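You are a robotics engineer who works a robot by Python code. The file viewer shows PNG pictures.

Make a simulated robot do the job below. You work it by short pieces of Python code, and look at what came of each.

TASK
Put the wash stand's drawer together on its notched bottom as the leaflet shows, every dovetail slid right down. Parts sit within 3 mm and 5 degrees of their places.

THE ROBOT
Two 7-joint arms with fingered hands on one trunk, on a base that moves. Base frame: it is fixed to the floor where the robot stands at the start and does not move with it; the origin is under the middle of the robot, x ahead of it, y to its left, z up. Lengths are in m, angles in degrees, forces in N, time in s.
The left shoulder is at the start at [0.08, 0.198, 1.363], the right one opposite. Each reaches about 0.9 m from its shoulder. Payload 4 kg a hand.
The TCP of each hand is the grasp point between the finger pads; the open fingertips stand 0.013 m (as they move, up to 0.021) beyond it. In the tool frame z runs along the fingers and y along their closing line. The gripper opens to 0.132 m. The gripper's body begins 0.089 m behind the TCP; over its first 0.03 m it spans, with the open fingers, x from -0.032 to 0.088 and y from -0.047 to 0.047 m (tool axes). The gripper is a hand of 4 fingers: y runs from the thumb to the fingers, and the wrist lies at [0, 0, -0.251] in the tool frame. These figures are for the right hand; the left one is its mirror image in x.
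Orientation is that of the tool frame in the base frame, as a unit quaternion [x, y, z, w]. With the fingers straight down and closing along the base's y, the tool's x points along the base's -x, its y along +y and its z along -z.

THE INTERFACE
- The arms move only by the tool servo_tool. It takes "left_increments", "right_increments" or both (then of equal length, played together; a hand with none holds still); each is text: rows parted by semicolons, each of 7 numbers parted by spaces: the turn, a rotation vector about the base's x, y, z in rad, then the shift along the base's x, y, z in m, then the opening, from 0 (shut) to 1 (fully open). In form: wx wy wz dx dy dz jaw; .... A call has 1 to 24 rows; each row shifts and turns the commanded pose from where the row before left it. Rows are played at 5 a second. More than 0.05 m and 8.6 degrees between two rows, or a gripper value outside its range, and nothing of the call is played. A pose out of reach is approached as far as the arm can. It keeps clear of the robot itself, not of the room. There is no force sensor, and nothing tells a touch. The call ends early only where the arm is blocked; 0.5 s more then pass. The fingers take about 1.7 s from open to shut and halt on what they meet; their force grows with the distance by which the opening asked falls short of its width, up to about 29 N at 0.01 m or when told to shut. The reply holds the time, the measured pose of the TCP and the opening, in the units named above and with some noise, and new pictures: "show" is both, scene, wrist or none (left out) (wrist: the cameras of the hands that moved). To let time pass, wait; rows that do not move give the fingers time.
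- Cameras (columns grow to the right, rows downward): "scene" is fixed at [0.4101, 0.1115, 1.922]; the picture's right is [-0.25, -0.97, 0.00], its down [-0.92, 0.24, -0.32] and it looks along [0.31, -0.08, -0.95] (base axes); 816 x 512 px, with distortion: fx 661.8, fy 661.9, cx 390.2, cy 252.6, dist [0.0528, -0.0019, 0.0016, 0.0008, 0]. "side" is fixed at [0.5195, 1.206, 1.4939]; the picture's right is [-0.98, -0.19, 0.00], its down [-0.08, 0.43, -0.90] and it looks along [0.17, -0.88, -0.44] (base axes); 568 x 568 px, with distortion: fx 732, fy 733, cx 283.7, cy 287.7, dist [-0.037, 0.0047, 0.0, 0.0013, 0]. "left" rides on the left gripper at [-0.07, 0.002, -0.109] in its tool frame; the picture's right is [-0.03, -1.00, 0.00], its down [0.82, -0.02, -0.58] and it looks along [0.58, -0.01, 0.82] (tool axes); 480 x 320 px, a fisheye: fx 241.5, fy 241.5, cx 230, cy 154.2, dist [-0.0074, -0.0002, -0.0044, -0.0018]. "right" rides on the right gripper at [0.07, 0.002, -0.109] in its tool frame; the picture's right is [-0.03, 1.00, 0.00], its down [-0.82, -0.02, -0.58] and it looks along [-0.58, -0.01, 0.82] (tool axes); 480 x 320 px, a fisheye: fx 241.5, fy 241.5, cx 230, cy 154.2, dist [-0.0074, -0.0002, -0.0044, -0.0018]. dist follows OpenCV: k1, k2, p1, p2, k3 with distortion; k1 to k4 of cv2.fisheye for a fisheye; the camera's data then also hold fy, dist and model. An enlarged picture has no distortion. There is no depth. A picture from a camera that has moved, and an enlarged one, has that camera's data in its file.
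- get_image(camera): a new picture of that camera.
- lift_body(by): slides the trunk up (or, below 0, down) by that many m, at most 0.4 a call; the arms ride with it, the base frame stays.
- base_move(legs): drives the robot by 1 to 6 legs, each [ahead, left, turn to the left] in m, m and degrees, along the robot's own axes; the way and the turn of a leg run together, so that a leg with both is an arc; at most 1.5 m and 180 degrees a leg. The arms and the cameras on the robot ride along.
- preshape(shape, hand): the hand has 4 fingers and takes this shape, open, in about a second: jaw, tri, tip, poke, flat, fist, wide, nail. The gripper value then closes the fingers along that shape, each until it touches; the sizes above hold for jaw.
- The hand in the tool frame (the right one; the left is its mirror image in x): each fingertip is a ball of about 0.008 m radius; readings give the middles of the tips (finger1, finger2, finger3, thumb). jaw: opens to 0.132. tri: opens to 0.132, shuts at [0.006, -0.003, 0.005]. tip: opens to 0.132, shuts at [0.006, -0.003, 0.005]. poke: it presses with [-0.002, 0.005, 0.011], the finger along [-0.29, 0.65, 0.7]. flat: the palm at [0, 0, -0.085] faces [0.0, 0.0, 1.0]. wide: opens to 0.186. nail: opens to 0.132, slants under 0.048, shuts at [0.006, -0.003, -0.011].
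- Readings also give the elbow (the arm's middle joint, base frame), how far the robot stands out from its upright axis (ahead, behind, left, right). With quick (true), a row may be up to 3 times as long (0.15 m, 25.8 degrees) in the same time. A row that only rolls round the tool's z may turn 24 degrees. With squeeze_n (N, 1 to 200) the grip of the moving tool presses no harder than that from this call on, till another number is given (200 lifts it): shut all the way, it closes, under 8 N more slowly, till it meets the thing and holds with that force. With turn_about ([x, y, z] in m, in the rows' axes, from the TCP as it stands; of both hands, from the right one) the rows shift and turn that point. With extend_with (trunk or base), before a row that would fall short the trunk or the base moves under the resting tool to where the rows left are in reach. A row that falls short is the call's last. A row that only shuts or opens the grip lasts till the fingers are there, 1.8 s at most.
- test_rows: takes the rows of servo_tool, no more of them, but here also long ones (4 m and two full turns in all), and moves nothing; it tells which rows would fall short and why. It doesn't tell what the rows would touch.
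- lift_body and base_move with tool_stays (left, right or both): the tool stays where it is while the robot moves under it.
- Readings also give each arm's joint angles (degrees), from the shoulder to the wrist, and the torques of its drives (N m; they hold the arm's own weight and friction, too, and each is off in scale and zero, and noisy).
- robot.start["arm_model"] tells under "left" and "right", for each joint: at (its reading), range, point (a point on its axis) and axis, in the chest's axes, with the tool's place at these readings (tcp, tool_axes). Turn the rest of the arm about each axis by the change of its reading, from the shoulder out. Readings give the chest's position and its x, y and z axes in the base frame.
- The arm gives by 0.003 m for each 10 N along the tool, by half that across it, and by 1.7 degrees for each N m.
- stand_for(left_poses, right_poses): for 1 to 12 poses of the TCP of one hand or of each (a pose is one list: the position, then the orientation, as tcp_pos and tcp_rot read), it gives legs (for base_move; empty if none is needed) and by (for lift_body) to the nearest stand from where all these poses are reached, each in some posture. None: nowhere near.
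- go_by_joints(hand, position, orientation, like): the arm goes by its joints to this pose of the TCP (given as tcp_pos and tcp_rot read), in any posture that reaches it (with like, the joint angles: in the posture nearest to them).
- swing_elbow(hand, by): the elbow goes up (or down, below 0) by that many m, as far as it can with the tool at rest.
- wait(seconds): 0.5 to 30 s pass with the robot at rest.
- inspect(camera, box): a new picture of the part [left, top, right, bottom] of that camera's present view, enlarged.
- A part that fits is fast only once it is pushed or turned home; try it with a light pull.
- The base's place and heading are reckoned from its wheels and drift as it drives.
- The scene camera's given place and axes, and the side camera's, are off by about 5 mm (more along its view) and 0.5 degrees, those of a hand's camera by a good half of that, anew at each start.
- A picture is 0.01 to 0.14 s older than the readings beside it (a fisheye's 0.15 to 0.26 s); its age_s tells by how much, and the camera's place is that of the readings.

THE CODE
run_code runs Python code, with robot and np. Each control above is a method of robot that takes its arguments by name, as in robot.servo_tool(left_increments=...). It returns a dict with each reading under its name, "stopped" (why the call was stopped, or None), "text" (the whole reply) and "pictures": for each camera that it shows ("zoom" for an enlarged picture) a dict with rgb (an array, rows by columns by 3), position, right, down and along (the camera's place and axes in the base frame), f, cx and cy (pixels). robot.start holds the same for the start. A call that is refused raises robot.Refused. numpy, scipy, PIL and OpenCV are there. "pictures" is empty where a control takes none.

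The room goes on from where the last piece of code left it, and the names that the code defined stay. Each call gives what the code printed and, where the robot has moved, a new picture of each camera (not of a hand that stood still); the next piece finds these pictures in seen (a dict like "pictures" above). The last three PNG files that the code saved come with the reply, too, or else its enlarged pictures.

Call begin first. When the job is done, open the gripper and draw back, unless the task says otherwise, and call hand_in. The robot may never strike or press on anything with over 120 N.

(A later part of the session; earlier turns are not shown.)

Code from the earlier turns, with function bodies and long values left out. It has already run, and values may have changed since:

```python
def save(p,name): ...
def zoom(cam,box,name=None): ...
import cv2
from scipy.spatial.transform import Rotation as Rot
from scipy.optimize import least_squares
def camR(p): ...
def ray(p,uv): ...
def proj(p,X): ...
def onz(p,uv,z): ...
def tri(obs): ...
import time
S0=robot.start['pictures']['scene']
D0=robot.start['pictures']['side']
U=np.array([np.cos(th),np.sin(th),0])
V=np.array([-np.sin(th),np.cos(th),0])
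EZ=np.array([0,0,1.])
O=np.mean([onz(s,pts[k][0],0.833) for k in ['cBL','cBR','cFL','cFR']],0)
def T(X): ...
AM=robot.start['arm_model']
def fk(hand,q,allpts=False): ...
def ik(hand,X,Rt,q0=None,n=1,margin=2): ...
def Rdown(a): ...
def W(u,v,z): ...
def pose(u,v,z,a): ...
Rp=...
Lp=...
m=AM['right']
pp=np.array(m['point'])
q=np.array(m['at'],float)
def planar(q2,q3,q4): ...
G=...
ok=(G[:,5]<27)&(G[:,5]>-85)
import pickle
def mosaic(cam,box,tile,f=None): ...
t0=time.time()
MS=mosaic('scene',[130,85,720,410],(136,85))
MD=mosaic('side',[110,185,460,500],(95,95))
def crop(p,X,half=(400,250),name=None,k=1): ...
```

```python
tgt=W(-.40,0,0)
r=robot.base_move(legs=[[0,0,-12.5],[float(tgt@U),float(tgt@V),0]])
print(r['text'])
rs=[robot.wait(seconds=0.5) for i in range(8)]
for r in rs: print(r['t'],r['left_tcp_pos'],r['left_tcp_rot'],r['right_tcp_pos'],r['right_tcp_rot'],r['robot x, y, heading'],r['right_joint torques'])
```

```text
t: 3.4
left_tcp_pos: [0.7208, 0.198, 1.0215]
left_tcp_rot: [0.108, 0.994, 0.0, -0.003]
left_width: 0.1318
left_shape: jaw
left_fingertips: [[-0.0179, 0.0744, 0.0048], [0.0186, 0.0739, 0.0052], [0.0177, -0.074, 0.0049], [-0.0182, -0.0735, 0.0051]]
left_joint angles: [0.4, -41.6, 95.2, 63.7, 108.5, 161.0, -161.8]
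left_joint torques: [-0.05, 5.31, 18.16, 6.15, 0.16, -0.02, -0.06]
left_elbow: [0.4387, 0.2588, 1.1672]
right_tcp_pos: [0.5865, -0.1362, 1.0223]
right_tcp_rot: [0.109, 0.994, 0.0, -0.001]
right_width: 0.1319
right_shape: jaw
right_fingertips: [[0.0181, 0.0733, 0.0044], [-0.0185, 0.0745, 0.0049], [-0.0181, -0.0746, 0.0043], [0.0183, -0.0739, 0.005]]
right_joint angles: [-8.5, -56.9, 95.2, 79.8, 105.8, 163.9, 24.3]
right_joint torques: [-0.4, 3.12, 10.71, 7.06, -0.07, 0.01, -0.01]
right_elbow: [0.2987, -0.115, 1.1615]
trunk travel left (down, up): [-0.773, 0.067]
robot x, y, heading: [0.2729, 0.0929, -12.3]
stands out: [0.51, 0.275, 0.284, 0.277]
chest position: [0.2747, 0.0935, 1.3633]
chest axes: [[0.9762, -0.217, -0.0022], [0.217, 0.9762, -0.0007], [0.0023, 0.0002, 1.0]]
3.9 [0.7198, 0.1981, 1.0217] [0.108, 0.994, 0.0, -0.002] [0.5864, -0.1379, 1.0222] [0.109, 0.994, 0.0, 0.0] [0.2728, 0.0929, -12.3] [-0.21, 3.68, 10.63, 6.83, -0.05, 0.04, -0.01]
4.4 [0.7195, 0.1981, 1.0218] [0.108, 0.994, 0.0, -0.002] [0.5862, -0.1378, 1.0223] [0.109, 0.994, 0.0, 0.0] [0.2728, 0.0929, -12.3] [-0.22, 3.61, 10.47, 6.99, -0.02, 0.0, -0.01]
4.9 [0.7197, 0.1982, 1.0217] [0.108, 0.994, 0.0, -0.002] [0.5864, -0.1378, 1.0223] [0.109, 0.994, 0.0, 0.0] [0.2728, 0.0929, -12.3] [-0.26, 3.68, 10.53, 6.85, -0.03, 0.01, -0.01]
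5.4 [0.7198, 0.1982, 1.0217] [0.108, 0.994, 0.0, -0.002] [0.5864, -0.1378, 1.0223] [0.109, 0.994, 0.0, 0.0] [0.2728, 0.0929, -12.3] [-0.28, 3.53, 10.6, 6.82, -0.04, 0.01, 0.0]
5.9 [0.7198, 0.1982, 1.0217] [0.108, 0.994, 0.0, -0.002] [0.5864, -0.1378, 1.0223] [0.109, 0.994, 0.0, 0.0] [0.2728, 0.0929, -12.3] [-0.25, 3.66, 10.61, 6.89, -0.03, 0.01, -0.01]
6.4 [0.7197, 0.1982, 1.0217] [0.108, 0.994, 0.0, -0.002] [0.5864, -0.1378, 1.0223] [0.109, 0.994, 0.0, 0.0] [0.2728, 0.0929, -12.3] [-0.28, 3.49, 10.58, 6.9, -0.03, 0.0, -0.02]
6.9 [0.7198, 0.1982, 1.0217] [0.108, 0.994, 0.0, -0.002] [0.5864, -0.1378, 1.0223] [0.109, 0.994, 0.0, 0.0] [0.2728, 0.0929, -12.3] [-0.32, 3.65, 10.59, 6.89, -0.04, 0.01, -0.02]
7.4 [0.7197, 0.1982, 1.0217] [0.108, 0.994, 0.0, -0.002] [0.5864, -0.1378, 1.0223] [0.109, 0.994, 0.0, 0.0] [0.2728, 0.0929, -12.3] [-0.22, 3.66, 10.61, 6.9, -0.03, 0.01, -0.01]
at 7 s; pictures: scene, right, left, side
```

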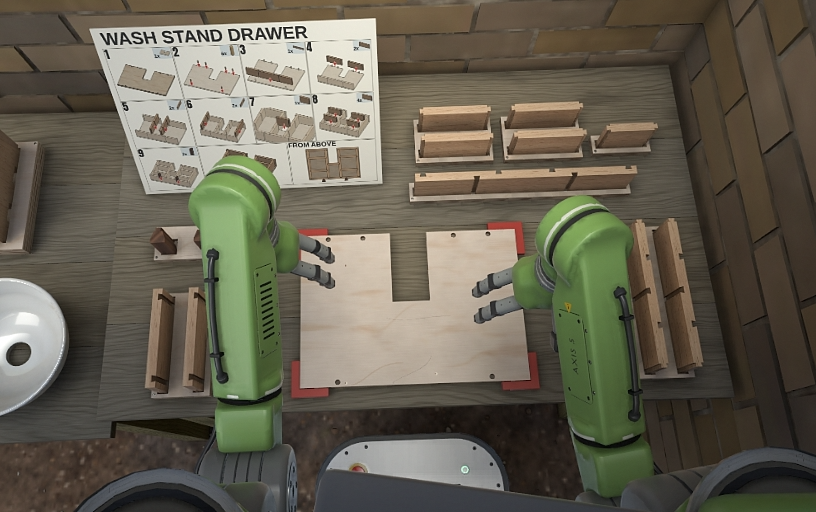

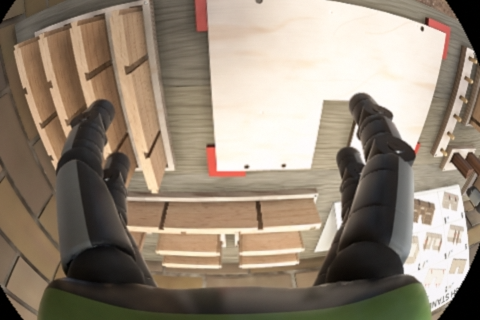

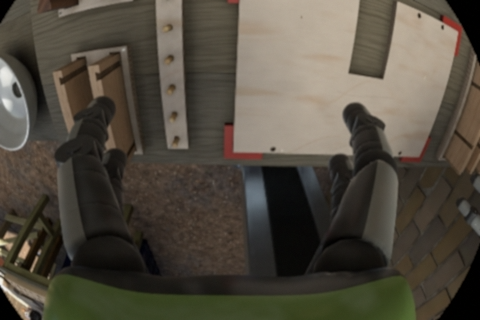

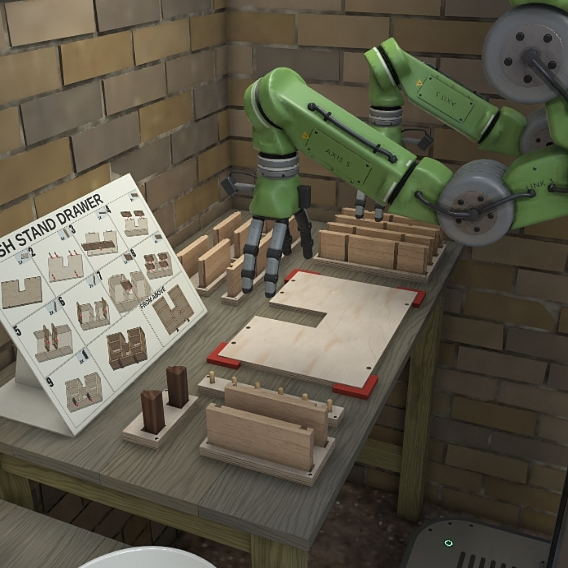

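```python
st=rs[-1]
def upd(r):
    global st
    st=r
    if r.get('stopped'): print('STOPPED:',r['stopped'])
    return r
def cur(h): return np.array(st[h+'_tcp_pos'],float),Rot.from_quat(st[h+'_tcp_rot']).as_matrix()
JAW={'left':1.0,'right':1.0}
def rows_txt(rows): return '; '.join(' '.join('%.6f'%x for x in r) for r in rows)
def play(h,rows,**kw):
    r=None
    for i in range(0,len(rows),24):
        r=upd(robot.servo_tool(**{h+'_increments':rows_txt(rows[i:i+24])},**kw))
        if r.get('stopped'): break
    JAW[h]=rows[-1][6]
    return r
def mkrows(dp,w,j0,j1,step=0.03,ang=7.5,n=None):
    n=n or int(max(1,np.ceil(np.linalg.norm(dp)/step),np.ceil(np.degrees(np.linalg.norm(w))/ang)))
    return [list(np.array(w)/n)+list(np.array(dp)/n)+[j0+(j1-j0)*(i+1)/n] for i in range(n)]
def rel(h,dp=(0,0,0),w=(0,0,0),jaw=None,step=0.03,ang=7.5,n=None,**kw):
    return play(h,mkrows(np.array(dp,float),np.array(w,float),JAW[h],JAW[h] if jaw is None else jaw,step,ang,n),**kw)
def yaw(h):
    R=cur(h)[1];return (np.degrees(np.arctan2(R[1,0],R[0,0]))+12.4)%360
def info(h):
    p,R=cur(h);z=R[:,2]
    print(h,'uvz',np.round([(p-O)@U,(p-O)@V,p[2]],4),'yaw %.2f'%yaw(h),'lean(u,v) %.2f %.2f'%(np.degrees(z@U),np.degrees(z@V)),'w',st[h+'_width'],'q',st[h+'_joint angles'],'chest',st['chest position'][2])
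def turn(h,deg,dp=(0,0,0),jaw=None): return rel(h,dp,(0,0,np.radians(deg)),jaw)
def goto(h,p,R=None,jaw=None,step=0.03,ang=7.5,fix=1,tol=0.0003,**kw):
    for k in range(fix+1):
        p0,R0=cur(h);Rg=R0 if R is None else R
        if R is None: R=R0
        dp=np.array(p)-p0;w=Rot.from_matrix(Rg@R0.T).as_rotvec()
        if k>0 and np.linalg.norm(dp)<tol and np.degrees(np.linalg.norm(w))<0.13: break
        r=rel(h,dp,w,jaw,step,ang,**kw)
        if r.get('stopped'): return r
    return st
def RT(a,tilt=0,about=None):
    R=Rdown(a-12.4)
    if tilt: R=R@Rot.from_euler(about or 'y',tilt,degrees=True).as_matrix()
    return R
info('left');info('right')
r=turn('left',180,dp=-0.10*U)
print(r['text']);info('left')
upd(robot.wait(seconds=1));info('left')
rel('left');info('left')
rel('left');info('left')
```

```text
left uvz [0.0167 0.1976 1.0217] yaw 180.00 lean(u,v) -0.23 -0.02 w 0.1318 q [0.4, -41.7, 95.2, 63.8, 108.5, 161.0, -161.8] chest 1.3621
right uvz [-0.0414 -0.1592  1.0223] yaw 179.88 lean(u,v) 0.00 0.00 w 0.1319 q [-8.5, -57.0, 95.2, 79.9, 105.8, 163.9, 24.3] chest 1.3621
t: 12.4
left_tcp_pos: [0.6256, 0.2183, 1.0211]
left_tcp_rot: [0.985, -0.172, 0.002, 0.0]
left_width: 0.1318
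left_shape: jaw
left_fingertips: [[-0.0179, 0.0744, 0.0048], [0.0186, 0.0739, 0.0052], [0.0177, -0.074, 0.0049], [-0.0182, -0.0735, 0.0051]]
left_joint angles: [0.7, -65.8, 90.9, 93.6, 104.8, 165.0, 6.8]
left_joint torques: [0.07, 1.93, 15.33, 5.59, 0.16, -0.01, -0.1]
left_elbow: [0.3435, 0.2766, 1.1584]
left hand out of reach, approached as far as the arm can: row 24 (row 24: joint 2, 6 at its end (1 is at the shoulder); short by 0.006 m and 8.0 degrees)
right_tcp_pos: [0.5859, -0.1377, 1.0225]
right_tcp_rot: [0.109, 0.994, 0.0, 0.0]
right_width: 0.1319
right_shape: jaw
right_fingertips: [[0.0181, 0.0733, 0.0044], [-0.0185, 0.0745, 0.0049], [-0.0181, -0.0746, 0.0043], [0.0183, -0.0739, 0.005]]
right_joint angles: [-8.5, -57.0, 95.2, 79.9, 105.8, 163.9, 24.3]
right_joint torques: [-0.32, 3.58, 10.46, 7.08, -0.03, 0.0, -0.01]
right_elbow: [0.2974, -0.1209, 1.1603]
left joints allow a turn about the tool's z of: [180.0, -160.0]
trunk travel left (down, up): [-0.773, 0.067]
robot x, y, heading: [0.2728, 0.0929, -12.3]
stands out: [0.414, 0.275, 0.286, 0.278]
chest position: [0.2722, 0.0933, 1.3621]
chest axes: [[0.9762, -0.217, -0.0005], [0.217, 0.9762, 0.0], [0.0005, -0.0001, 1.0]]
left uvz [-0.0796  0.197   1.0211] yaw 352.59 lean(u,v) 0.23 0.01 w 0.1318 q [0.7, -65.8, 90.9, 93.6, 104.8, 165.0, 6.8] chest 1.3621
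left uvz [-0.0793  0.197   1.0212] yaw 352.48 lean(u,v) 0.35 -0.21 w 0.1318 q [0.7, -65.9, 91.1, 93.4, 104.9, 165.0, 6.6] chest 1.3621
left uvz [-0.0794  0.197   1.0212] yaw 352.48 lean(u,v) 0.35 -0.21 w 0.1318 q [0.7, -65.9, 91.1, 93.4, 104.9, 165.0, 6.6] chest 1.3621
left uvz [-0.0794  0.197   1.0212] yaw 352.48 lean(u,v) 0.35 -0.21 w 0.1318 q [0.7, -65.9, 91.1, 93.4, 104.9, 165.0, 6.6] chest 1.3621
at 14 s; pictures: scene, left, side
```

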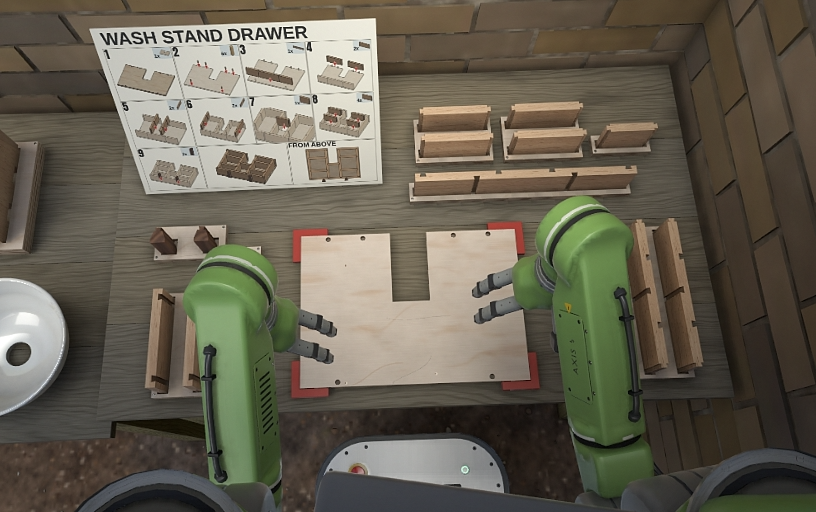

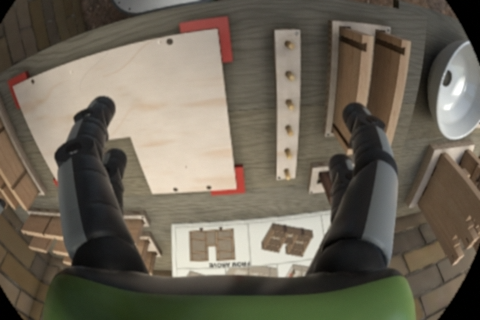

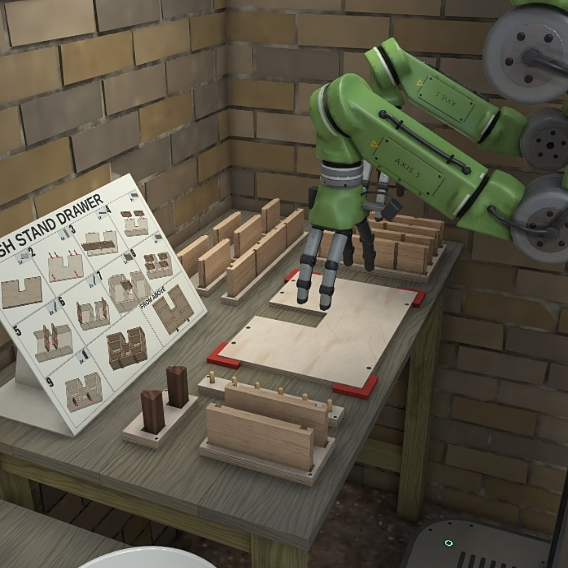

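```python
upd(robot.lift_body(by=0.04,tool_stays='both'));info('left');info('right')
goto('left',W(-.02,.12,.96),RT(0));info('left')
goto('right',W(-.03,-.2,.98),RT(180));info('right')
def snap(cam): return robot.get_image(camera=cam)['pictures'][cam]
def look(cam,X,half=40,name=None,base=None,hv=None):
    b=base or ({'scene':S0,'side':D0}.get(cam) or snap(cam))
    u,v=proj(b,X)[0];H,Wd=b['rgb'].shape[:2];hv=hv or (half*0.625 if cam=='scene' else half)
    l=int(np.clip(u-half,0,Wd-2*half));t=int(np.clip(v-hv,0,H-2*hv))
    return zoom(cam,[l,t,int(l+2*half),int(t+2*hv)],name)
t0=time.time()
p=look('left',W(.1233,.11,.833),60,'z1.png');print(p['rgb'].shape,{k:v for k,v in p.items() if k!='rgb'},proj(p,[W(.1233,.1396,.833),W(.1233,.0794,.833)]))
p=look('left',W(.02,.27,.85),40,'z2.png');print(p['rgb'].shape,{k:v for k,v in p.items() if k!='rgb'})
p=look('right',W(.1233,-.11,.833),60,'z3.png');print(p['rgb'].shape,{k:v for k,v in p.items() if k!='rgb'},proj(p,[W(.1233,-.1396,.833),W(.1233,-.0794,.833)]))
print(time.time()-t0)
```

```text
left uvz [-0.0797  0.1971  1.0209] yaw 352.48 lean(u,v) 0.35 -0.21 w 0.1318 q [0.7, -66.4, 91.2, 93.2, 107.6, 162.1, 9.3] chest 1.3658
right uvz [-0.0424 -0.1596  1.0209] yaw 179.88 lean(u,v) 0.00 0.00 w 0.1319 q [-8.5, -56.8, 94.7, 79.8, 107.7, 161.9, 26.2] chest 1.3658
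left uvz [-0.0207  0.1197  0.9612] yaw 0.23 lean(u,v) 0.34 0.04 w 0.1318 q [-14.3, -44.2, 79.5, 77.6, 120.1, 147.6, 44.8] chest 1.3645
right uvz [-0.031  -0.1994  0.9801] yaw 179.88 lean(u,v) 0.00 0.00 w 0.1319 q [0.0, -49.0, 82.2, 82.1, 114.4, 154.5, 24.3] chest 1.3645
(480, 480, 3) {'position': array([0.5957, 0.1415, 1.0682]), 'right': array([ 0.1845,  0.9828, -0.0017]), 'down': array([ 0.7992, -0.1491,  0.5822]), 'along': array([ 0.572 , -0.1088, -0.813 ]), 'f': 898.0, 'cx': 277.4, 'cy': 121.2, 'age_s': 0.192} [[327.7813 231.2601]
 [156.9963 227.1554]]
(480, 480, 3) {'position': array([0.5957, 0.1415, 1.0682]), 'right': array([ 0.1845,  0.9828, -0.0017]), 'down': array([ 0.7992, -0.1491,  0.5822]), 'along': array([ 0.572 , -0.1088, -0.813 ]), 'f': 958.9, 'cx': -385.2, 'cy': 382.8, 'age_s': 0.192}
(480, 480, 3) {'position': array([ 0.5204, -0.1628,  1.0883]), 'right': array([0.2425, 0.9701, 0.002 ]), 'down': array([ 0.7911, -0.199 ,  0.5784]), 'along': array([ 0.5615, -0.1387, -0.8158]), 'f': 831.7, 'cx': -17.5, 'cy': 150.4, 'age_s': 0.231} [[140.7303 232.8448]
 [290.1529 229.4193]]
6.641091346740723
at 20 s; pictures: scene, right, left, side, z1.png, z2.png, z3.png
```

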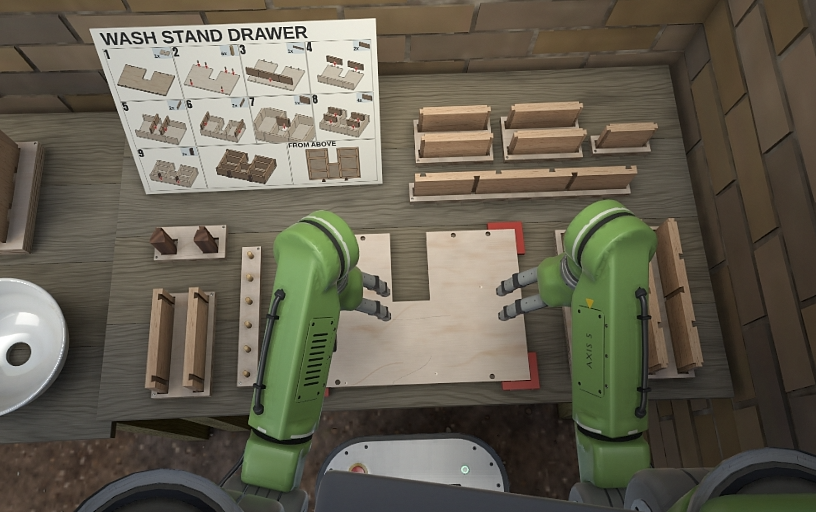

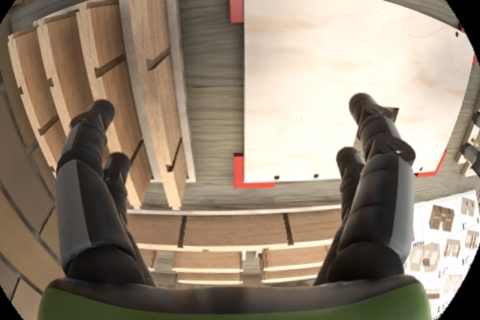

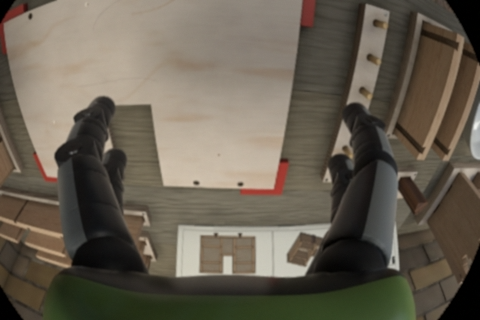

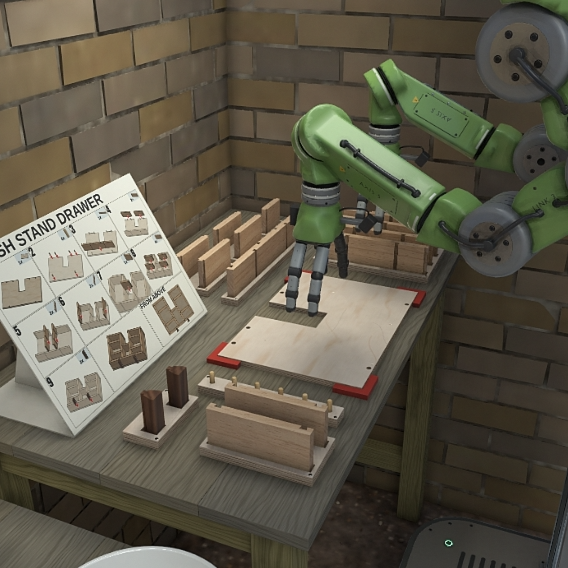

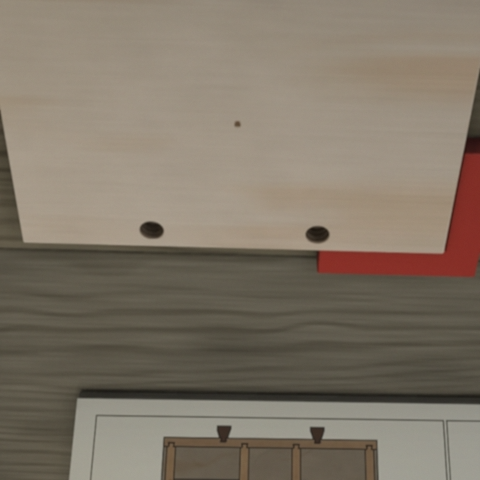

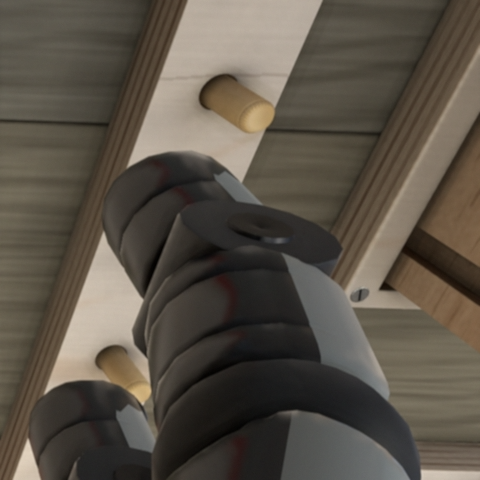

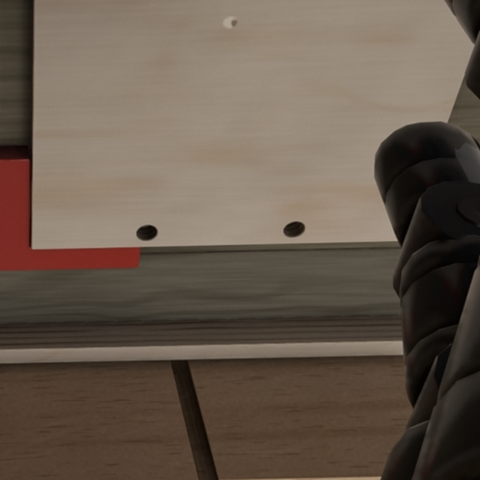

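```python
HOLES={'h1':(.1233,.1396),'h2':(.1233,.0794),'h3':(.1233,-.0794),'h4':(.1233,-.1396),'h5':(-.1233,.1256),'h6':(-.1233,-.1256)}
def rect(p,C,half,res,ax=None):
    # ortho picture on the plane through C; columns along -V, rows along -U
    e1,e2=ax if ax is not None else (-V,-U)
    nx,ny=int(2*half[0]/res),int(2*half[1]/res)
    gx,gy=np.meshgrid((np.arange(nx)-(nx-1)/2)*res,(np.arange(ny)-(ny-1)/2)*res)
    X=np.array(C)+gx[...,None]*e1+gy[...,None]*e2
    uv=proj(p,X.reshape(-1,3)).reshape(ny,nx,2).astype(np.float32)
    return cv2.remap(p['rgb'],uv[...,0],uv[...,1],cv2.INTER_CUBIC),X
def findhole(p,C,R=0.012):
    im,X=rect(p,C,(R,R),0.0001);g=im.astype(np.float32).mean(2);g=cv2.GaussianBlur(g,(0,0),1.2)
    hi=np.percentile(g,75)
    m_=(g<hi*0.72).astype(np.uint8);m_=cv2.morphologyEx(m_,cv2.MORPH_CLOSE,np.ones((5,5),np.uint8))
    n,lab,stt,cen=cv2.connectedComponentsWithStats(m_)
    best=None
    for i in range(1,n):
        a=stt[i,4]*0.01
        if 35<a<85 and abs(stt[i,2]-stt[i,3])<18 and stt[i,0]>0 and stt[i,1]>0 and stt[i,0]+stt[i,2]<g.shape[1] and stt[i,1]+stt[i,3]<g.shape[0]: best=cen[i]
    if best is None: return None
    from scipy.ndimage import map_coordinates
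    c=best.copy()
    for it in range(2):
        an=np.linspace(0,2*np.pi,72,endpoint=False);rr=np.arange(30,62,0.5)
        xs=c[0]+np.outer(np.cos(an),rr);ys=c[1]+np.outer(np.sin(an),rr)
        pr=map_coordinates(g,[ys,xs],order=1,mode='nearest');gr=np.gradient(pr,axis=1)
        k=gr.argmax(1);e=[]
        for j in range(72):
            a,b=max(k[j]-6,0),min(k[j]+7,len(rr));w=np.clip(gr[j,a:b]-0.4*gr[j,k[j]],0,None);e.append((rr[a:b]*w).sum()/max(w.sum(),1e-9))
        e=np.array(e);px=c[0]+np.cos(an)*e;py=c[1]+np.sin(an)*e
        rr_=least_squares(lambda x:np.hypot(px-x[0],py-x[1])-x[2],[c[0],c[1],45],loss='soft_l1',f_scale=0.7);c=rr_.x[:2]
    rms=np.sqrt(np.mean(rr_.fun**2))*0.1
    Xc=X[0,0]+c[0]*0.0001*(-V)+c[1]*0.0001*(-U)
    return Xc,rr_.x[2]*0.1,rms
CAL=[]
def calshot(h,keys=None,z=0.833):
    upd(robot.wait(seconds=0.5));b=snap(h);out=[]
    for k,(u,v) in HOLES.items():
        if keys and k not in keys: continue
        C=W(u,v,z);d=(C-b['position'])@camR(b);d/=np.linalg.norm(d)
        if d[2]<0.62: continue
        px=proj(b,C)[0]
        if not(20<px[0]<460 and 15<px[1]<255): continue
        p=look(h,C,32,base=b);f=findhole(p,C)
        if f is None or f[2]>0.25: out.append((k,None));continue
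        CAL.append(dict(h=h,k=k,p=p,uv=proj(p,f[0])[0],tcp=cur(h),q=st[h+'_joint angles']));out.append((k,np.round(T(f[0])[:2]*1000,1).tolist(),round(f[1],2),round(f[2],2)))
    info(h);print('   ',out)
calshot('right')
goto('right',W(-.03,-.38,1.0),RT(180),jaw=0.3,fix=0)
calshot('left')
for ps in [(.08,.11,.89,0),(.09,.08,.91,90),(-.09,.08,.91,90),(0,0,.97,45)]:
    goto('left',W(*ps[:3]),RT(ps[3]),fix=0);calshot('left')
```

```text
right uvz [-0.0308 -0.1993  0.9802] yaw 179.88 lean(u,v) 0.00 0.00 w 0.1319 q [0.0, -49.0, 82.3, 82.1, 114.4, 154.5, 24.3] chest 1.3645
    [('h1', [124.4, 138.5], np.float64(4.16), np.float64(0.1)), ('h2', None), ('h3', [124.4, -76.7], np.float64(4.24), np.float64(0.05)), ('h4', [124.4, -136.3], np.float64(4.24), np.float64(0.04))]
left uvz [-0.0206  0.1196  0.961 ] yaw 0.23 lean(u,v) 0.34 0.04 w 0.1318 q [-14.3, -44.4, 79.6, 77.7, 120.0, 147.7, 44.7] chest 1.3645
    [('h1', [124.8, 135.7], np.float64(4.13), np.float64(0.04)), ('h2', [124.7, 77.3], np.float64(4.16), np.float64(0.05)), ('h3', None), ('h4', None)]
left uvz [0.0781 0.1109 0.8915] yaw 359.77 lean(u,v) -0.35 0.08 w 0.1318 q [-12.0, -14.1, 57.0, 61.6, 131.5, 132.2, 53.5] chest 1.3633
    [('h1', [125.5, 135.8], np.float64(4.11), np.float64(0.03)), ('h2', [125.3, 78.2], np.float64(4.13), np.float64(0.04)), ('h3', None)]
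left uvz [0.0904 0.0813 0.9095] yaw 90.06 lean(u,v) -0.12 0.39 w 0.1318 q [-15.7, -3.5, 42.9, 70.5, 124.1, 142.1, 140.2] chest 1.3668
    [('h1', [127.7, 137.7], np.float64(4.17), np.float64(0.03)), ('h2', [127.3, 79.6], np.float64(4.21), np.float64(0.09)), ('h5', None)]
left uvz [-0.0891  0.0801  0.9108] yaw 90.06 lean(u,v) 0.18 -0.14 w 0.1318 q [-26.8, -37.8, 47.2, 104.1, 119.0, 149.1, 145.9] chest 1.3663
    [('h1', [121.5, 136.2], np.float64(4.07), np.float64(0.06)), ('h2', [121.1, 78.0], np.float64(4.09), np.float64(0.05)), ('h5', [-116.1, 124.0], np.float64(4.26), np.float64(0.07))]
left uvz [-0.0007 -0.001   0.9695] yaw 45.03 lean(u,v) 0.11 -0.20 w 0.1318 q [-31.7, -23.0, 67.2, 69.7, 117.9, 150.4, 104.8] chest 1.3797
    [('h1', [128.5, 136.2], np.float64(4.16), np.float64(0.05)), ('h2', [128.0, 77.2], np.float64(4.2), np.float64(0.05)), ('h3', None), ('h4', [126.4, -136.0], np.float64(4.18), np.float64(0.03)), ('h5', None)]
at 33 s; pictures: scene, right, left, side, 130_zoom.png, 131_zoom.png, 132_zoom.png
```

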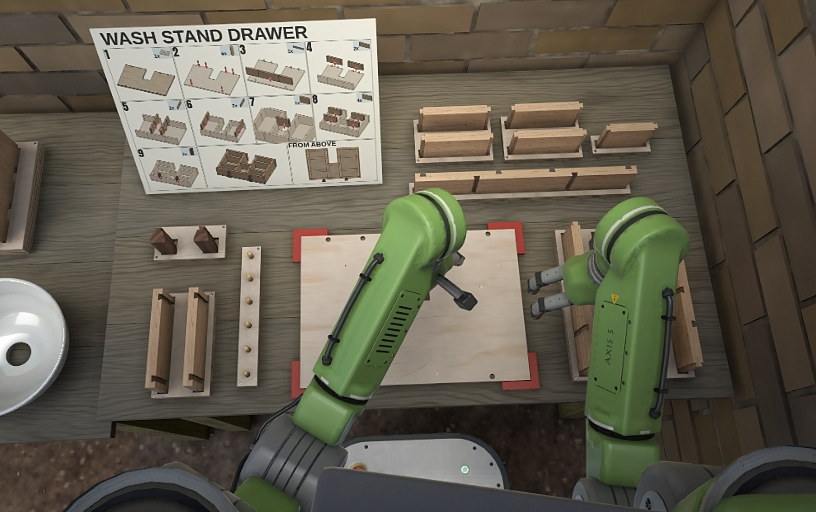

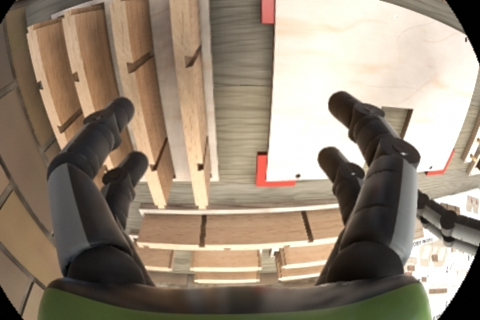

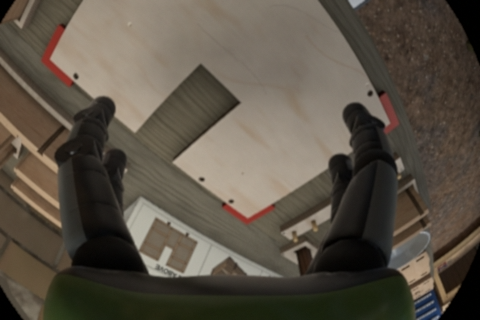

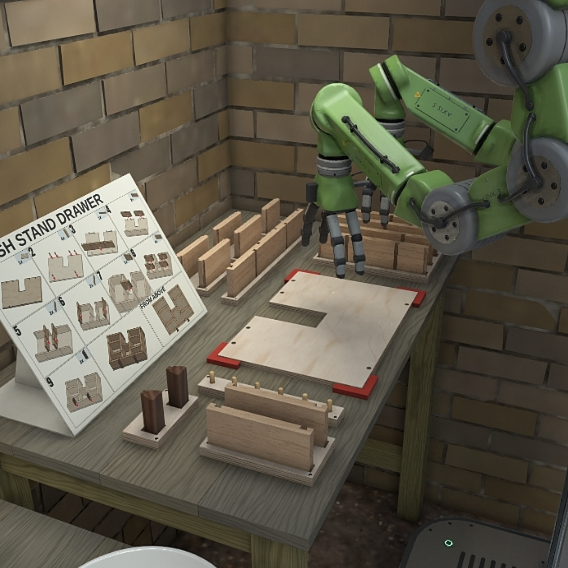

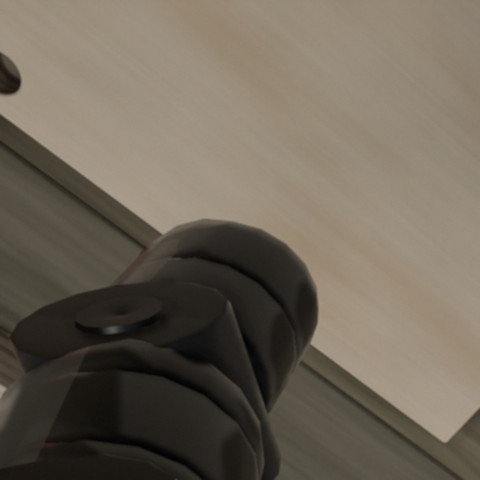

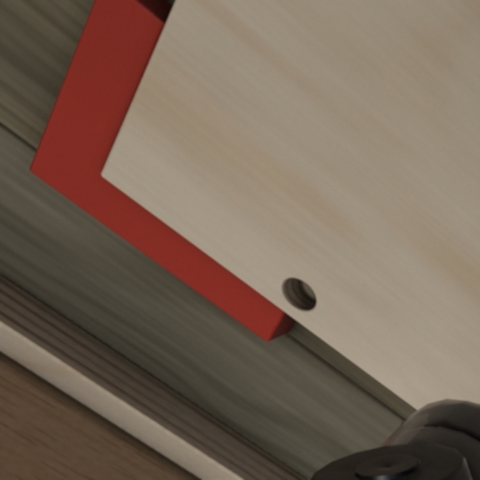

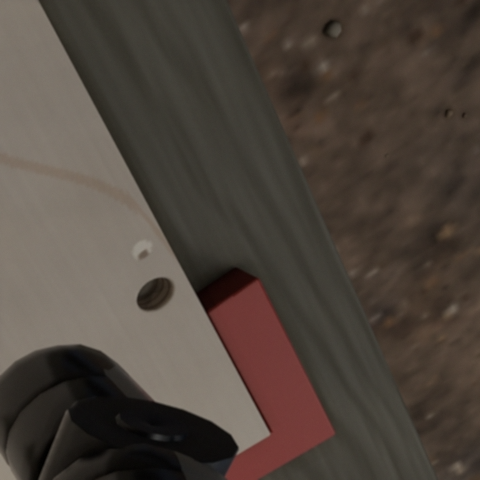

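```python
info('right')
def lean(a,du=0,dv=0):
    # fingers lean toward +u by du deg and toward +v by dv deg
    return Rot.from_rotvec(np.radians(-du)*V+np.radians(dv)*U).as_matrix()@RT(a)
for ps in [(.06,-.06,.90,0,0,0),(-.06,-.06,.90,320,0,0),(-.10,-.07,.90,270,0,0),(-.10,.12,.89,270,0,0),(-.10,.125,.89,220,0,0),(.07,.10,.90,220,0,0),(.10,.12,.90,270,0,0),(.10,.12,.90,270,0,25),(.10,.10,.90,300,20,-20),(.11,.11,.89,0,25,0),(.09,.11,.89,0,0,20)]:
    r=goto('left',W(*ps[:3]),lean(*ps[3:]),fix=0)
    if 'short' in r['text']: print([l for l in r['text'].split('\n') if 'short' in l])
    calshot('left',z=0.828)
save(snap('left'),'z1.png')
```

```text
right uvz [-0.0298 -0.2315  0.9834] yaw 180.00 lean(u,v) -0.01 0.11 w 0.105 q [6.3, -46.3, 77.4, 83.9, 115.5, 153.3, 19.1] chest 1.3797
left uvz [ 0.061 -0.061  0.901] yaw 0.34 lean(u,v) -0.04 0.34 w 0.1318 q [-34.2, 0.0, 48.0, 53.4, 134.8, 126.9, 79.5] chest 1.3798
    [('h1', None), ('h2', None), ('h3', [129.7, -79.1], np.float64(4.27), np.float64(0.03)), ('h4', [129.4, -138.7], np.float64(4.28), np.float64(0.04))]
left uvz [-0.0591 -0.0591  0.9014] yaw 319.83 lean(u,v) 0.08 -0.14 w 0.1318 q [-44.4, -24.5, 60.1, 69.3, 131.7, 132.2, 46.0] chest 1.3769
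    [('h2', [130.2, 77.3], np.float64(4.24), np.float64(0.08)), ('h3', [129.9, -80.4], np.float64(4.22), np.float64(0.07)), ('h4', [129.8, -140.6], np.float64(4.24), np.float64(0.07)), ('h6', [-115.9, -125.6], np.float64(4.28), np.float64(0.03))]
left uvz [-0.1013 -0.0692  0.8979] yaw 270.06 lean(u,v) -0.07 -0.09 w 0.1318 q [-50.6, -31.4, 65.7, 69.4, 132.7, 130.6, 3.2] chest 1.3745
    [('h3', [128.1, -83.4], np.float64(4.19), np.float64(0.07)), ('h4', [127.9, -143.6], np.float64(4.22), np.float64(0.08)), ('h6', [-117.4, -128.0], np.float64(4.27), np.float64(0.03))]
left uvz [-0.0988  0.1201  0.8879] yaw 270.06 lean(u,v) -0.07 -0.09 w 0.1318 q [-19.0, -54.8, 64.3, 93.7, 133.1, 129.9, -28.0] chest 1.3629
    [('h2', [125.9, 76.2], np.float64(4.17), np.float64(0.08)), ('h3', None), ('h5', [-116.6, 123.3], np.float64(4.24), np.float64(0.03))]
left uvz [-0.1013  0.126   0.8924] yaw 219.47 lean(u,v) 0.10 -0.21 w 0.1318 q [-17.9, -58.5, 68.8, 93.4, 132.7, 130.5, -79.7] chest 1.3517
    [('h5', [-118.5, 124.9], np.float64(4.27), np.float64(0.12)), ('h6', None)]
left uvz [0.0721 0.0993 0.8992] yaw 220.06 lean(u,v) -0.05 0.36 w 0.1318 q [-14.0, -18.2, 65.8, 57.4, 130.9, 132.7, -84.7] chest 1.3538
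    [('h2', [127.5, 77.7], np.float64(4.26), np.float64(0.08)), ('h3', None), ('h4', None), ('h5', None)]
left uvz [0.0968 0.1189 0.901 ] yaw 269.74 lean(u,v) -0.18 0.14 w 0.1318 q [-10.4, -9.4, 56.1, 60.3, 128.3, 136.5, -41.1] chest 1.3538
    [('h1', [126.9, 136.0], np.float64(4.2), np.float64(0.03)), ('h2', [126.6, 76.5], np.float64(4.26), np.float64(0.06)), ('h3', [125.8, -79.9], np.float64(4.16), np.float64(0.1)), ('h5', [-116.1, 123.7], np.float64(4.24), np.float64(0.09)), ('h6', None)]
left uvz [0.1024 0.1195 0.9001] yaw 270.46 lean(u,v) 0.32 24.23 w 0.1318 q [-23.4, -2.8, 55.4, 47.1, 102.8, 138.7, -35.0] chest 1.3538
    [('h1', [127.6, 138.5], np.float64(4.27), np.float64(0.02)), ('h2', [127.3, 78.9], np.float64(4.21), np.float64(0.05)), ('h5', [-117.1, 126.2], np.float64(4.3), np.float64(0.09))]
left uvz [0.0979 0.1017 0.9004] yaw 297.90 lean(u,v) 19.16 -19.06 w 0.1318 q [-1.7, -19.5, 39.4, 91.4, 163.6, 109.3, 0.1] chest 1.3497
    [('h1', [130.8, 136.1], np.float64(4.26), np.float64(0.04)), ('h2', [130.4, 75.8], np.float64(4.26), np.float64(0.07)), ('h3', [129.3, -82.3], np.float64(4.15), np.float64(0.12)), ('h4', [129.0, -142.7], np.float64(4.18), np.float64(0.18))]
left uvz [0.1111 0.109  0.8892] yaw 0.03 lean(u,v) 24.31 0.06 w 0.1318 q [-15.0, -17.5, 35.3, 93.6, 140.4, 105.2, 70.9] chest 1.3483
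    [('h1', None), ('h2', None), ('h3', [129.9, -77.4], np.float64(4.1), np.float64(0.13))]
left uvz [0.09   0.1103 0.8907] yaw 359.97 lean(u,v) 0.38 19.46 w 0.1318 q [-22.7, -2.8, 47.2, 59.9, 103.3, 143.9, 50.0] chest 1.3494
    [('h1', [129.9, 138.4], np.float64(4.25), np.float64(0.04)), ('h2', [129.8, 78.8], np.float64(4.29), np.float64(0.06))]
at 59 s; pictures: scene, left, side, z1.png
```

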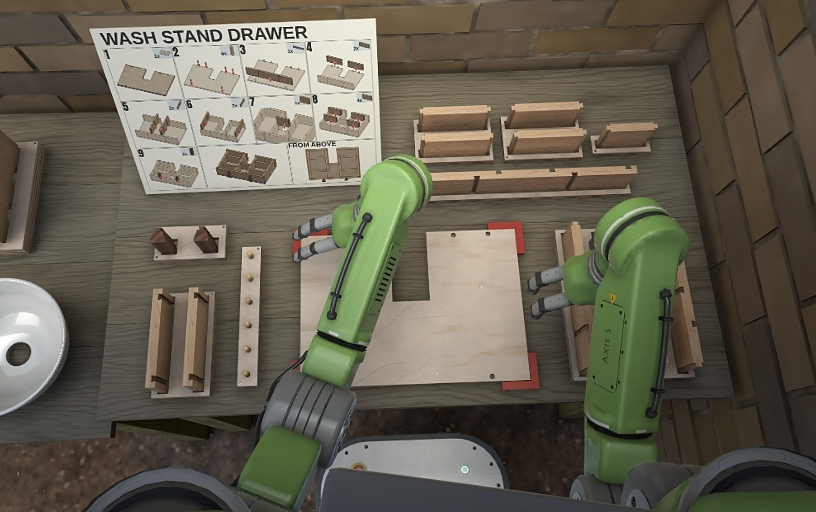

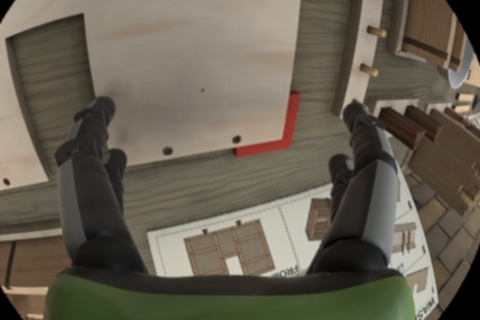

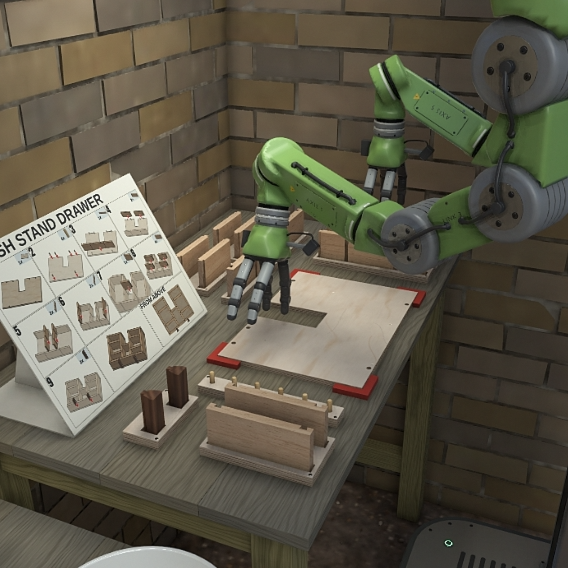

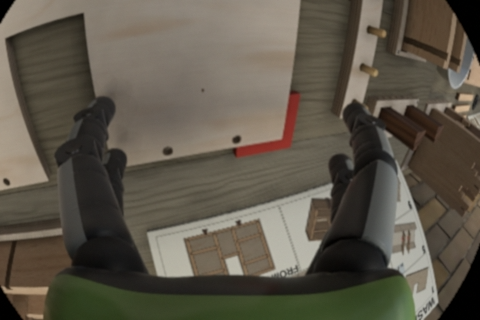

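```python
KNOWN=('t:','left_','right_','trunk travel','robot x','stands out','chest ')
def upd(r):
    global st
    st=r
    for l in r['text'].split('\n'):
        if not l.startswith(KNOWN) and 'joints allow' not in l: print('  !',l)
    if r.get('stopped'): print('STOPPED:',r['stopped'])
    return r
def corr(p,c):
    q=dict(p);R=camR(p);q['position']=np.array(p['position'])+R@c[:3];R2=R@Rot.from_rotvec(c[3:6]).as_matrix()
    q['right'],q['down'],q['along']=R2[:,0],R2[:,1],R2[:,2];return q
HK=list(HOLES)
def bundle(obs,hands):
    def res(x):
        X={k:np.r_[x[2*i:2*i+2],x[12]] for i,k in enumerate(HK)};out=[]
        for o in obs:
            c=x[13+6*hands.index(o['h']):][:6];q=corr(o['p'],c);oo,d=ray(q,o['uv'])
            e=(X[o['k']]-oo);e=e-d*(e@d);R=camR(q);out+=[e@R[:,0],e@R[:,1]]
        return np.array(out)*1000
    x0=np.r_[np.ravel([W(*HOLES[k],0)[:2] for k in HK]),.828,np.zeros(6*len(hands))]
    r=least_squares(res,x0,loss='soft_l1',f_scale=0.3,x_scale=0.001)
    return r
obs=[o for o in CAL if o['h']=='left'];r=bundle(obs,['left'])
print('rms',np.sqrt(np.mean(r.fun**2)),'z',r.x[12],'corr',r.x[13:16]*1000,np.degrees(r.x[16:19]))
for i,k in enumerate(HK): print(k,T(np.r_[r.x[2*i:2*i+2],0])[:2]*1000)
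for o,e in zip(obs,r.fun.reshape(-1,2)): print(o['k'],np.round(T(o['tcp'][0])[:2],2),np.round(e,2))
```

```text
rms 0.6065263766410334 z 0.8303827954695165 corr [-0.0582  0.8208 -3.6877] [ 0.2356  0.2781 -0.3433]
h1 [127.8475 138.7903]
h2 [128.1255  79.2068]
h3 [128.1901 -77.7848]
h4 [ 128.6549 -137.9927]
h5 [-116.8264  125.1144]
h6 [-116.5675 -125.1517]
h1 [-0.02  0.12] [0.88 0.71]
h2 [-0.02  0.12] [1.09 0.7 ]
h1 [0.08 0.11] [1.03 0.63]
h2 [0.08 0.11] [1.08 0.71]
h1 [0.09 0.08] [-0.07 -0.6 ]
h2 [0.09 0.08] [-0.26 -0.48]
h1 [-0.09  0.08] [-0.74 -0.49]
h2 [-0.09  0.08] [-0.53 -0.14]
h5 [-0.09  0.08] [-0.99  0.06]
h1 [-0. -0.] [ 0.14 -0.91]
h2 [-0. -0.] [ 0.29 -0.64]
h4 [-0. -0.] [ 0.46 -0.35]
h3 [ 0.06 -0.06] [0.33 0.15]
h4 [ 0.06 -0.06] [-0.02  0.36]
h2 [-0.06 -0.06] [-1.04  0.55]
h3 [-0.06 -0.06] [-0.8  -0.04]
h4 [-0.06 -0.06] [-0.76  0.09]
h6 [-0.06 -0.06] [-0.15  0.49]
h3 [-0.1  -0.07] [-0.21 -1.92]
h4 [-0.1  -0.07] [ 0.16 -1.69]
h6 [-0.1  -0.07] [-0.08 -0.99]
h2 [-0.1   0.12] [0.05 0.34]
h5 [-0.1   0.12] [-0.57 -0.11]
h5 [-0.1   0.13] [0.34 0.27]
h2 [0.07 0.1 ] [-1.32  0.63]
h1 [0.1  0.12] [ 0.42 -0.51]
h2 [0.1  0.12] [ 0.62 -0.58]
h3 [0.1  0.12] [0.34 0.17]
h5 [0.1  0.12] [-0.3  -0.96]
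h1 [0.1  0.12] [-0.57  0.54]
h2 [0.1  0.12] [-0.3   0.15]
h5 [0.1  0.12] [0.1  0.19]
h1 [0.1 0.1] [-0.76  0.13]
h2 [0.1 0.1] [-0.35  0.04]
h3 [0.1 0.1] [-0.17  0.  ]
h4 [0.1 0.1] [0.11 0.14]
h3 [0.11 0.11] [-0.24  0.17]
h1 [0.09 0.11] [ 0.32 -0.31]
h2 [0.09 0.11] [ 0.6  -0.41]
at 59 s; pictures: none, as the robot has not moved
```

```python
RC=np.array(st['chest axes']).T
def jac(h,q):
    m=AM[h];R=np.eye(3);t=np.zeros(3);ps=[];axs=[]
    for i in range(7):
        a=np.array(m['axis'][i]);a=a/np.linalg.norm(a);p=np.array(m['point'][i])
        ps.append(R@p+t);axs.append(R@a)
        Ri=Rot.from_rotvec(a*np.radians(q[i]-m['at'][i])).as_matrix()
        t=t+R@(p-Ri@p);R=R@Ri
    X=R@np.array(m['tcp'])+t
    Jw=RC@np.array(axs).T;Jv=RC@np.array([np.cross(a,X-p) for a,p in zip(axs,ps)]).T
    return Jv,Jw
def warp(p,tcp,dv,dw):
    q=dict(p);Rw=Rot.from_rotvec(dw).as_matrix();q['position']=tcp+dv+Rw@(np.array(p['position'])-tcp);R2=Rw@camR(p)
    q['right'],q['down'],q['along']=R2.T;return q
obs=[o for o in CAL if o['h']=='left']
qs=[];
for o in obs:
    if not qs or qs[-1]!=list(o['q']): qs.append(list(o['q']))
    o['i']=len(qs)-1;o['J']=jac('left',o['q'])
qs=np.array(qs);dirs=np.sign(np.diff(np.vstack([[0.7,-66.4,91.2,93.2,107.6,162.1,9.3],qs]),axis=0))
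def fit(use):
    def res(x):
        X={k:np.r_[x[2*i:2*i+2],x[12]] for i,k in enumerate(HK)};out=[]
        for o in obs:
            dq=x[19:26]*use[0]+x[26:33]*dirs[o['i']]*use[1]
            q=corr(warp(o['p'],o['tcp'][0],o['J'][0]@dq,o['J'][1]@dq),x[13:19]);oo,d=ray(q,o['uv']);R=camR(q)
            dc=d@R;dc=dc/dc[2];dc[:2]*=(1+x[33]*use[2]);d=R@dc;d/=np.linalg.norm(d)
            e=(X[o['k']]-oo);e=e-d*(e@d);out+=[e@R[:,0],e@R[:,1]]
        return np.r_[np.array(out)*1000,x[19:34]*20]
    x0=np.r_[np.ravel([W(*HOLES[k],0)[:2] for k in HK]),.828,np.zeros(6+15)]
    r=least_squares(res,x0,x_scale=0.001)
    print(use,'rms',np.sqrt(np.mean(r.fun[:-15]**2)),'z',r.x[12],'corr',r.x[13:16]*1000,np.degrees(r.x[16:19]));print('   off',np.degrees(r.x[19:26]),'play',np.degrees(r.x[26:33]),r.x[33])
    return r
for use in [(0,0,1),(1,0,0),(0,1,0),(1,1,0),(1,1,1)]: r=fit(use)
```

```text
(0, 0, 1) rms 0.5861812581541725 z 0.8305012232365293 corr [ 0.0176  0.5851 -4.2625] [ 0.1755  0.2404 -0.388 ]
   off [0. 0. 0. 0. 0. 0. 0.] play [0. 0. 0. 0. 0. 0. 0.] -0.0033029143136466847
(1, 0, 0) rms 0.5620580641885456 z 0.8320488390384712 corr [ 0.047   1.4028 -4.2958] [ 0.2656  0.1532 -0.1787]
   off [-0.3133 -0.0159  0.1699 -0.0683  0.1903 -0.073   0.271 ] play [0. 0. 0. 0. 0. 0. 0.] 0.0
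(0, 1, 0) rms 0.4535100910917946 z 0.8296309941126092 corr [-0.4197  0.7418 -3.2081] [ 0.2472  0.2934 -0.33  ]
   off [-0.  0. -0.  0. -0.  0.  0.] play [ 0.0274 -0.028  -0.0578 -0.0275 -0.1408 -0.1562  0.0228] 0.0
(1, 1, 0) rms 0.4364427139941808 z 0.8306058914306368 corr [ 0.3175  0.662  -2.5636] [ 0.2912 -0.0762  0.2312]
   off [ 0.1889 -0.1822  0.2603  0.1364 -0.1399  0.2582  0.5581] play [ 0.0323 -0.0357 -0.0629 -0.0336 -0.1524 -0.1838  0.0233] 0.0
(1, 1, 1) rms 0.43377048918544897 z 0.8307691039108029 corr [ 0.2439  1.0429 -1.3021] [ 0.3566 -0.0517  0.2029]
   off [ 0.1884 -0.194   0.3068  0.0564 -0.0845  0.1824  0.5723] play [ 0.0322 -0.0385 -0.0643 -0.0381 -0.1535 -0.1844  0.0311] 0.007142385218620027
at 59 s; pictures: none, as the robot has not moved
```

```python
goto('left',W(.0,.2,.99),RT(0),fix=0);info('left')
goto('left',W(-.10,.45,1.0),RT(45),fix=0);info('left')
goto('left',W(-.36,.58,1.0),RT(90),fix=0);info('left')
rel('right',jaw=1.0)
goto('right',W(-.03,-.15,.96),RT(180),fix=0);info('right')
```

```text
left uvz [0.0003 0.1996 0.9893] yaw 359.88 lean(u,v) -0.33 -0.15 w 0.1318 q [1.0, -40.3, 80.5, 75.4, 113.4, 155.9, 22.3] chest 1.3744
  ! left hand out of reach, approached as far as the arm can: row 2 (row 2: the arm would meet the robot's body; short by 0.024 m and 4.0 degrees)
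left uvz [-0.0122  0.2323  0.9894] yaw 5.52 lean(u,v) -0.13 0.10 w 0.1318 q [6.7, -43.2, 81.1, 77.9, 112.8, 156.1, 21.9] chest 1.3745
  ! left hand out of reach, approached as far as the arm can: row 1 (row 1: the arm would meet the robot's body; short by 0.029 m and 5.0 degrees)
left uvz [-0.012   0.2321  0.9894] yaw 5.52 lean(u,v) -0.13 0.10 w 0.1318 q [6.6, -43.2, 81.1, 77.9, 112.7, 156.1, 21.9] chest 1.3745
right uvz [-0.0313 -0.1473  0.9578] yaw 179.88 lean(u,v) 0.00 0.00 w 0.1318 q [-10.3, -41.9, 69.3, 86.4, 117.7, 150.5, 38.1] chest 1.3779
at 64 s; pictures: scene, right, left, side
```

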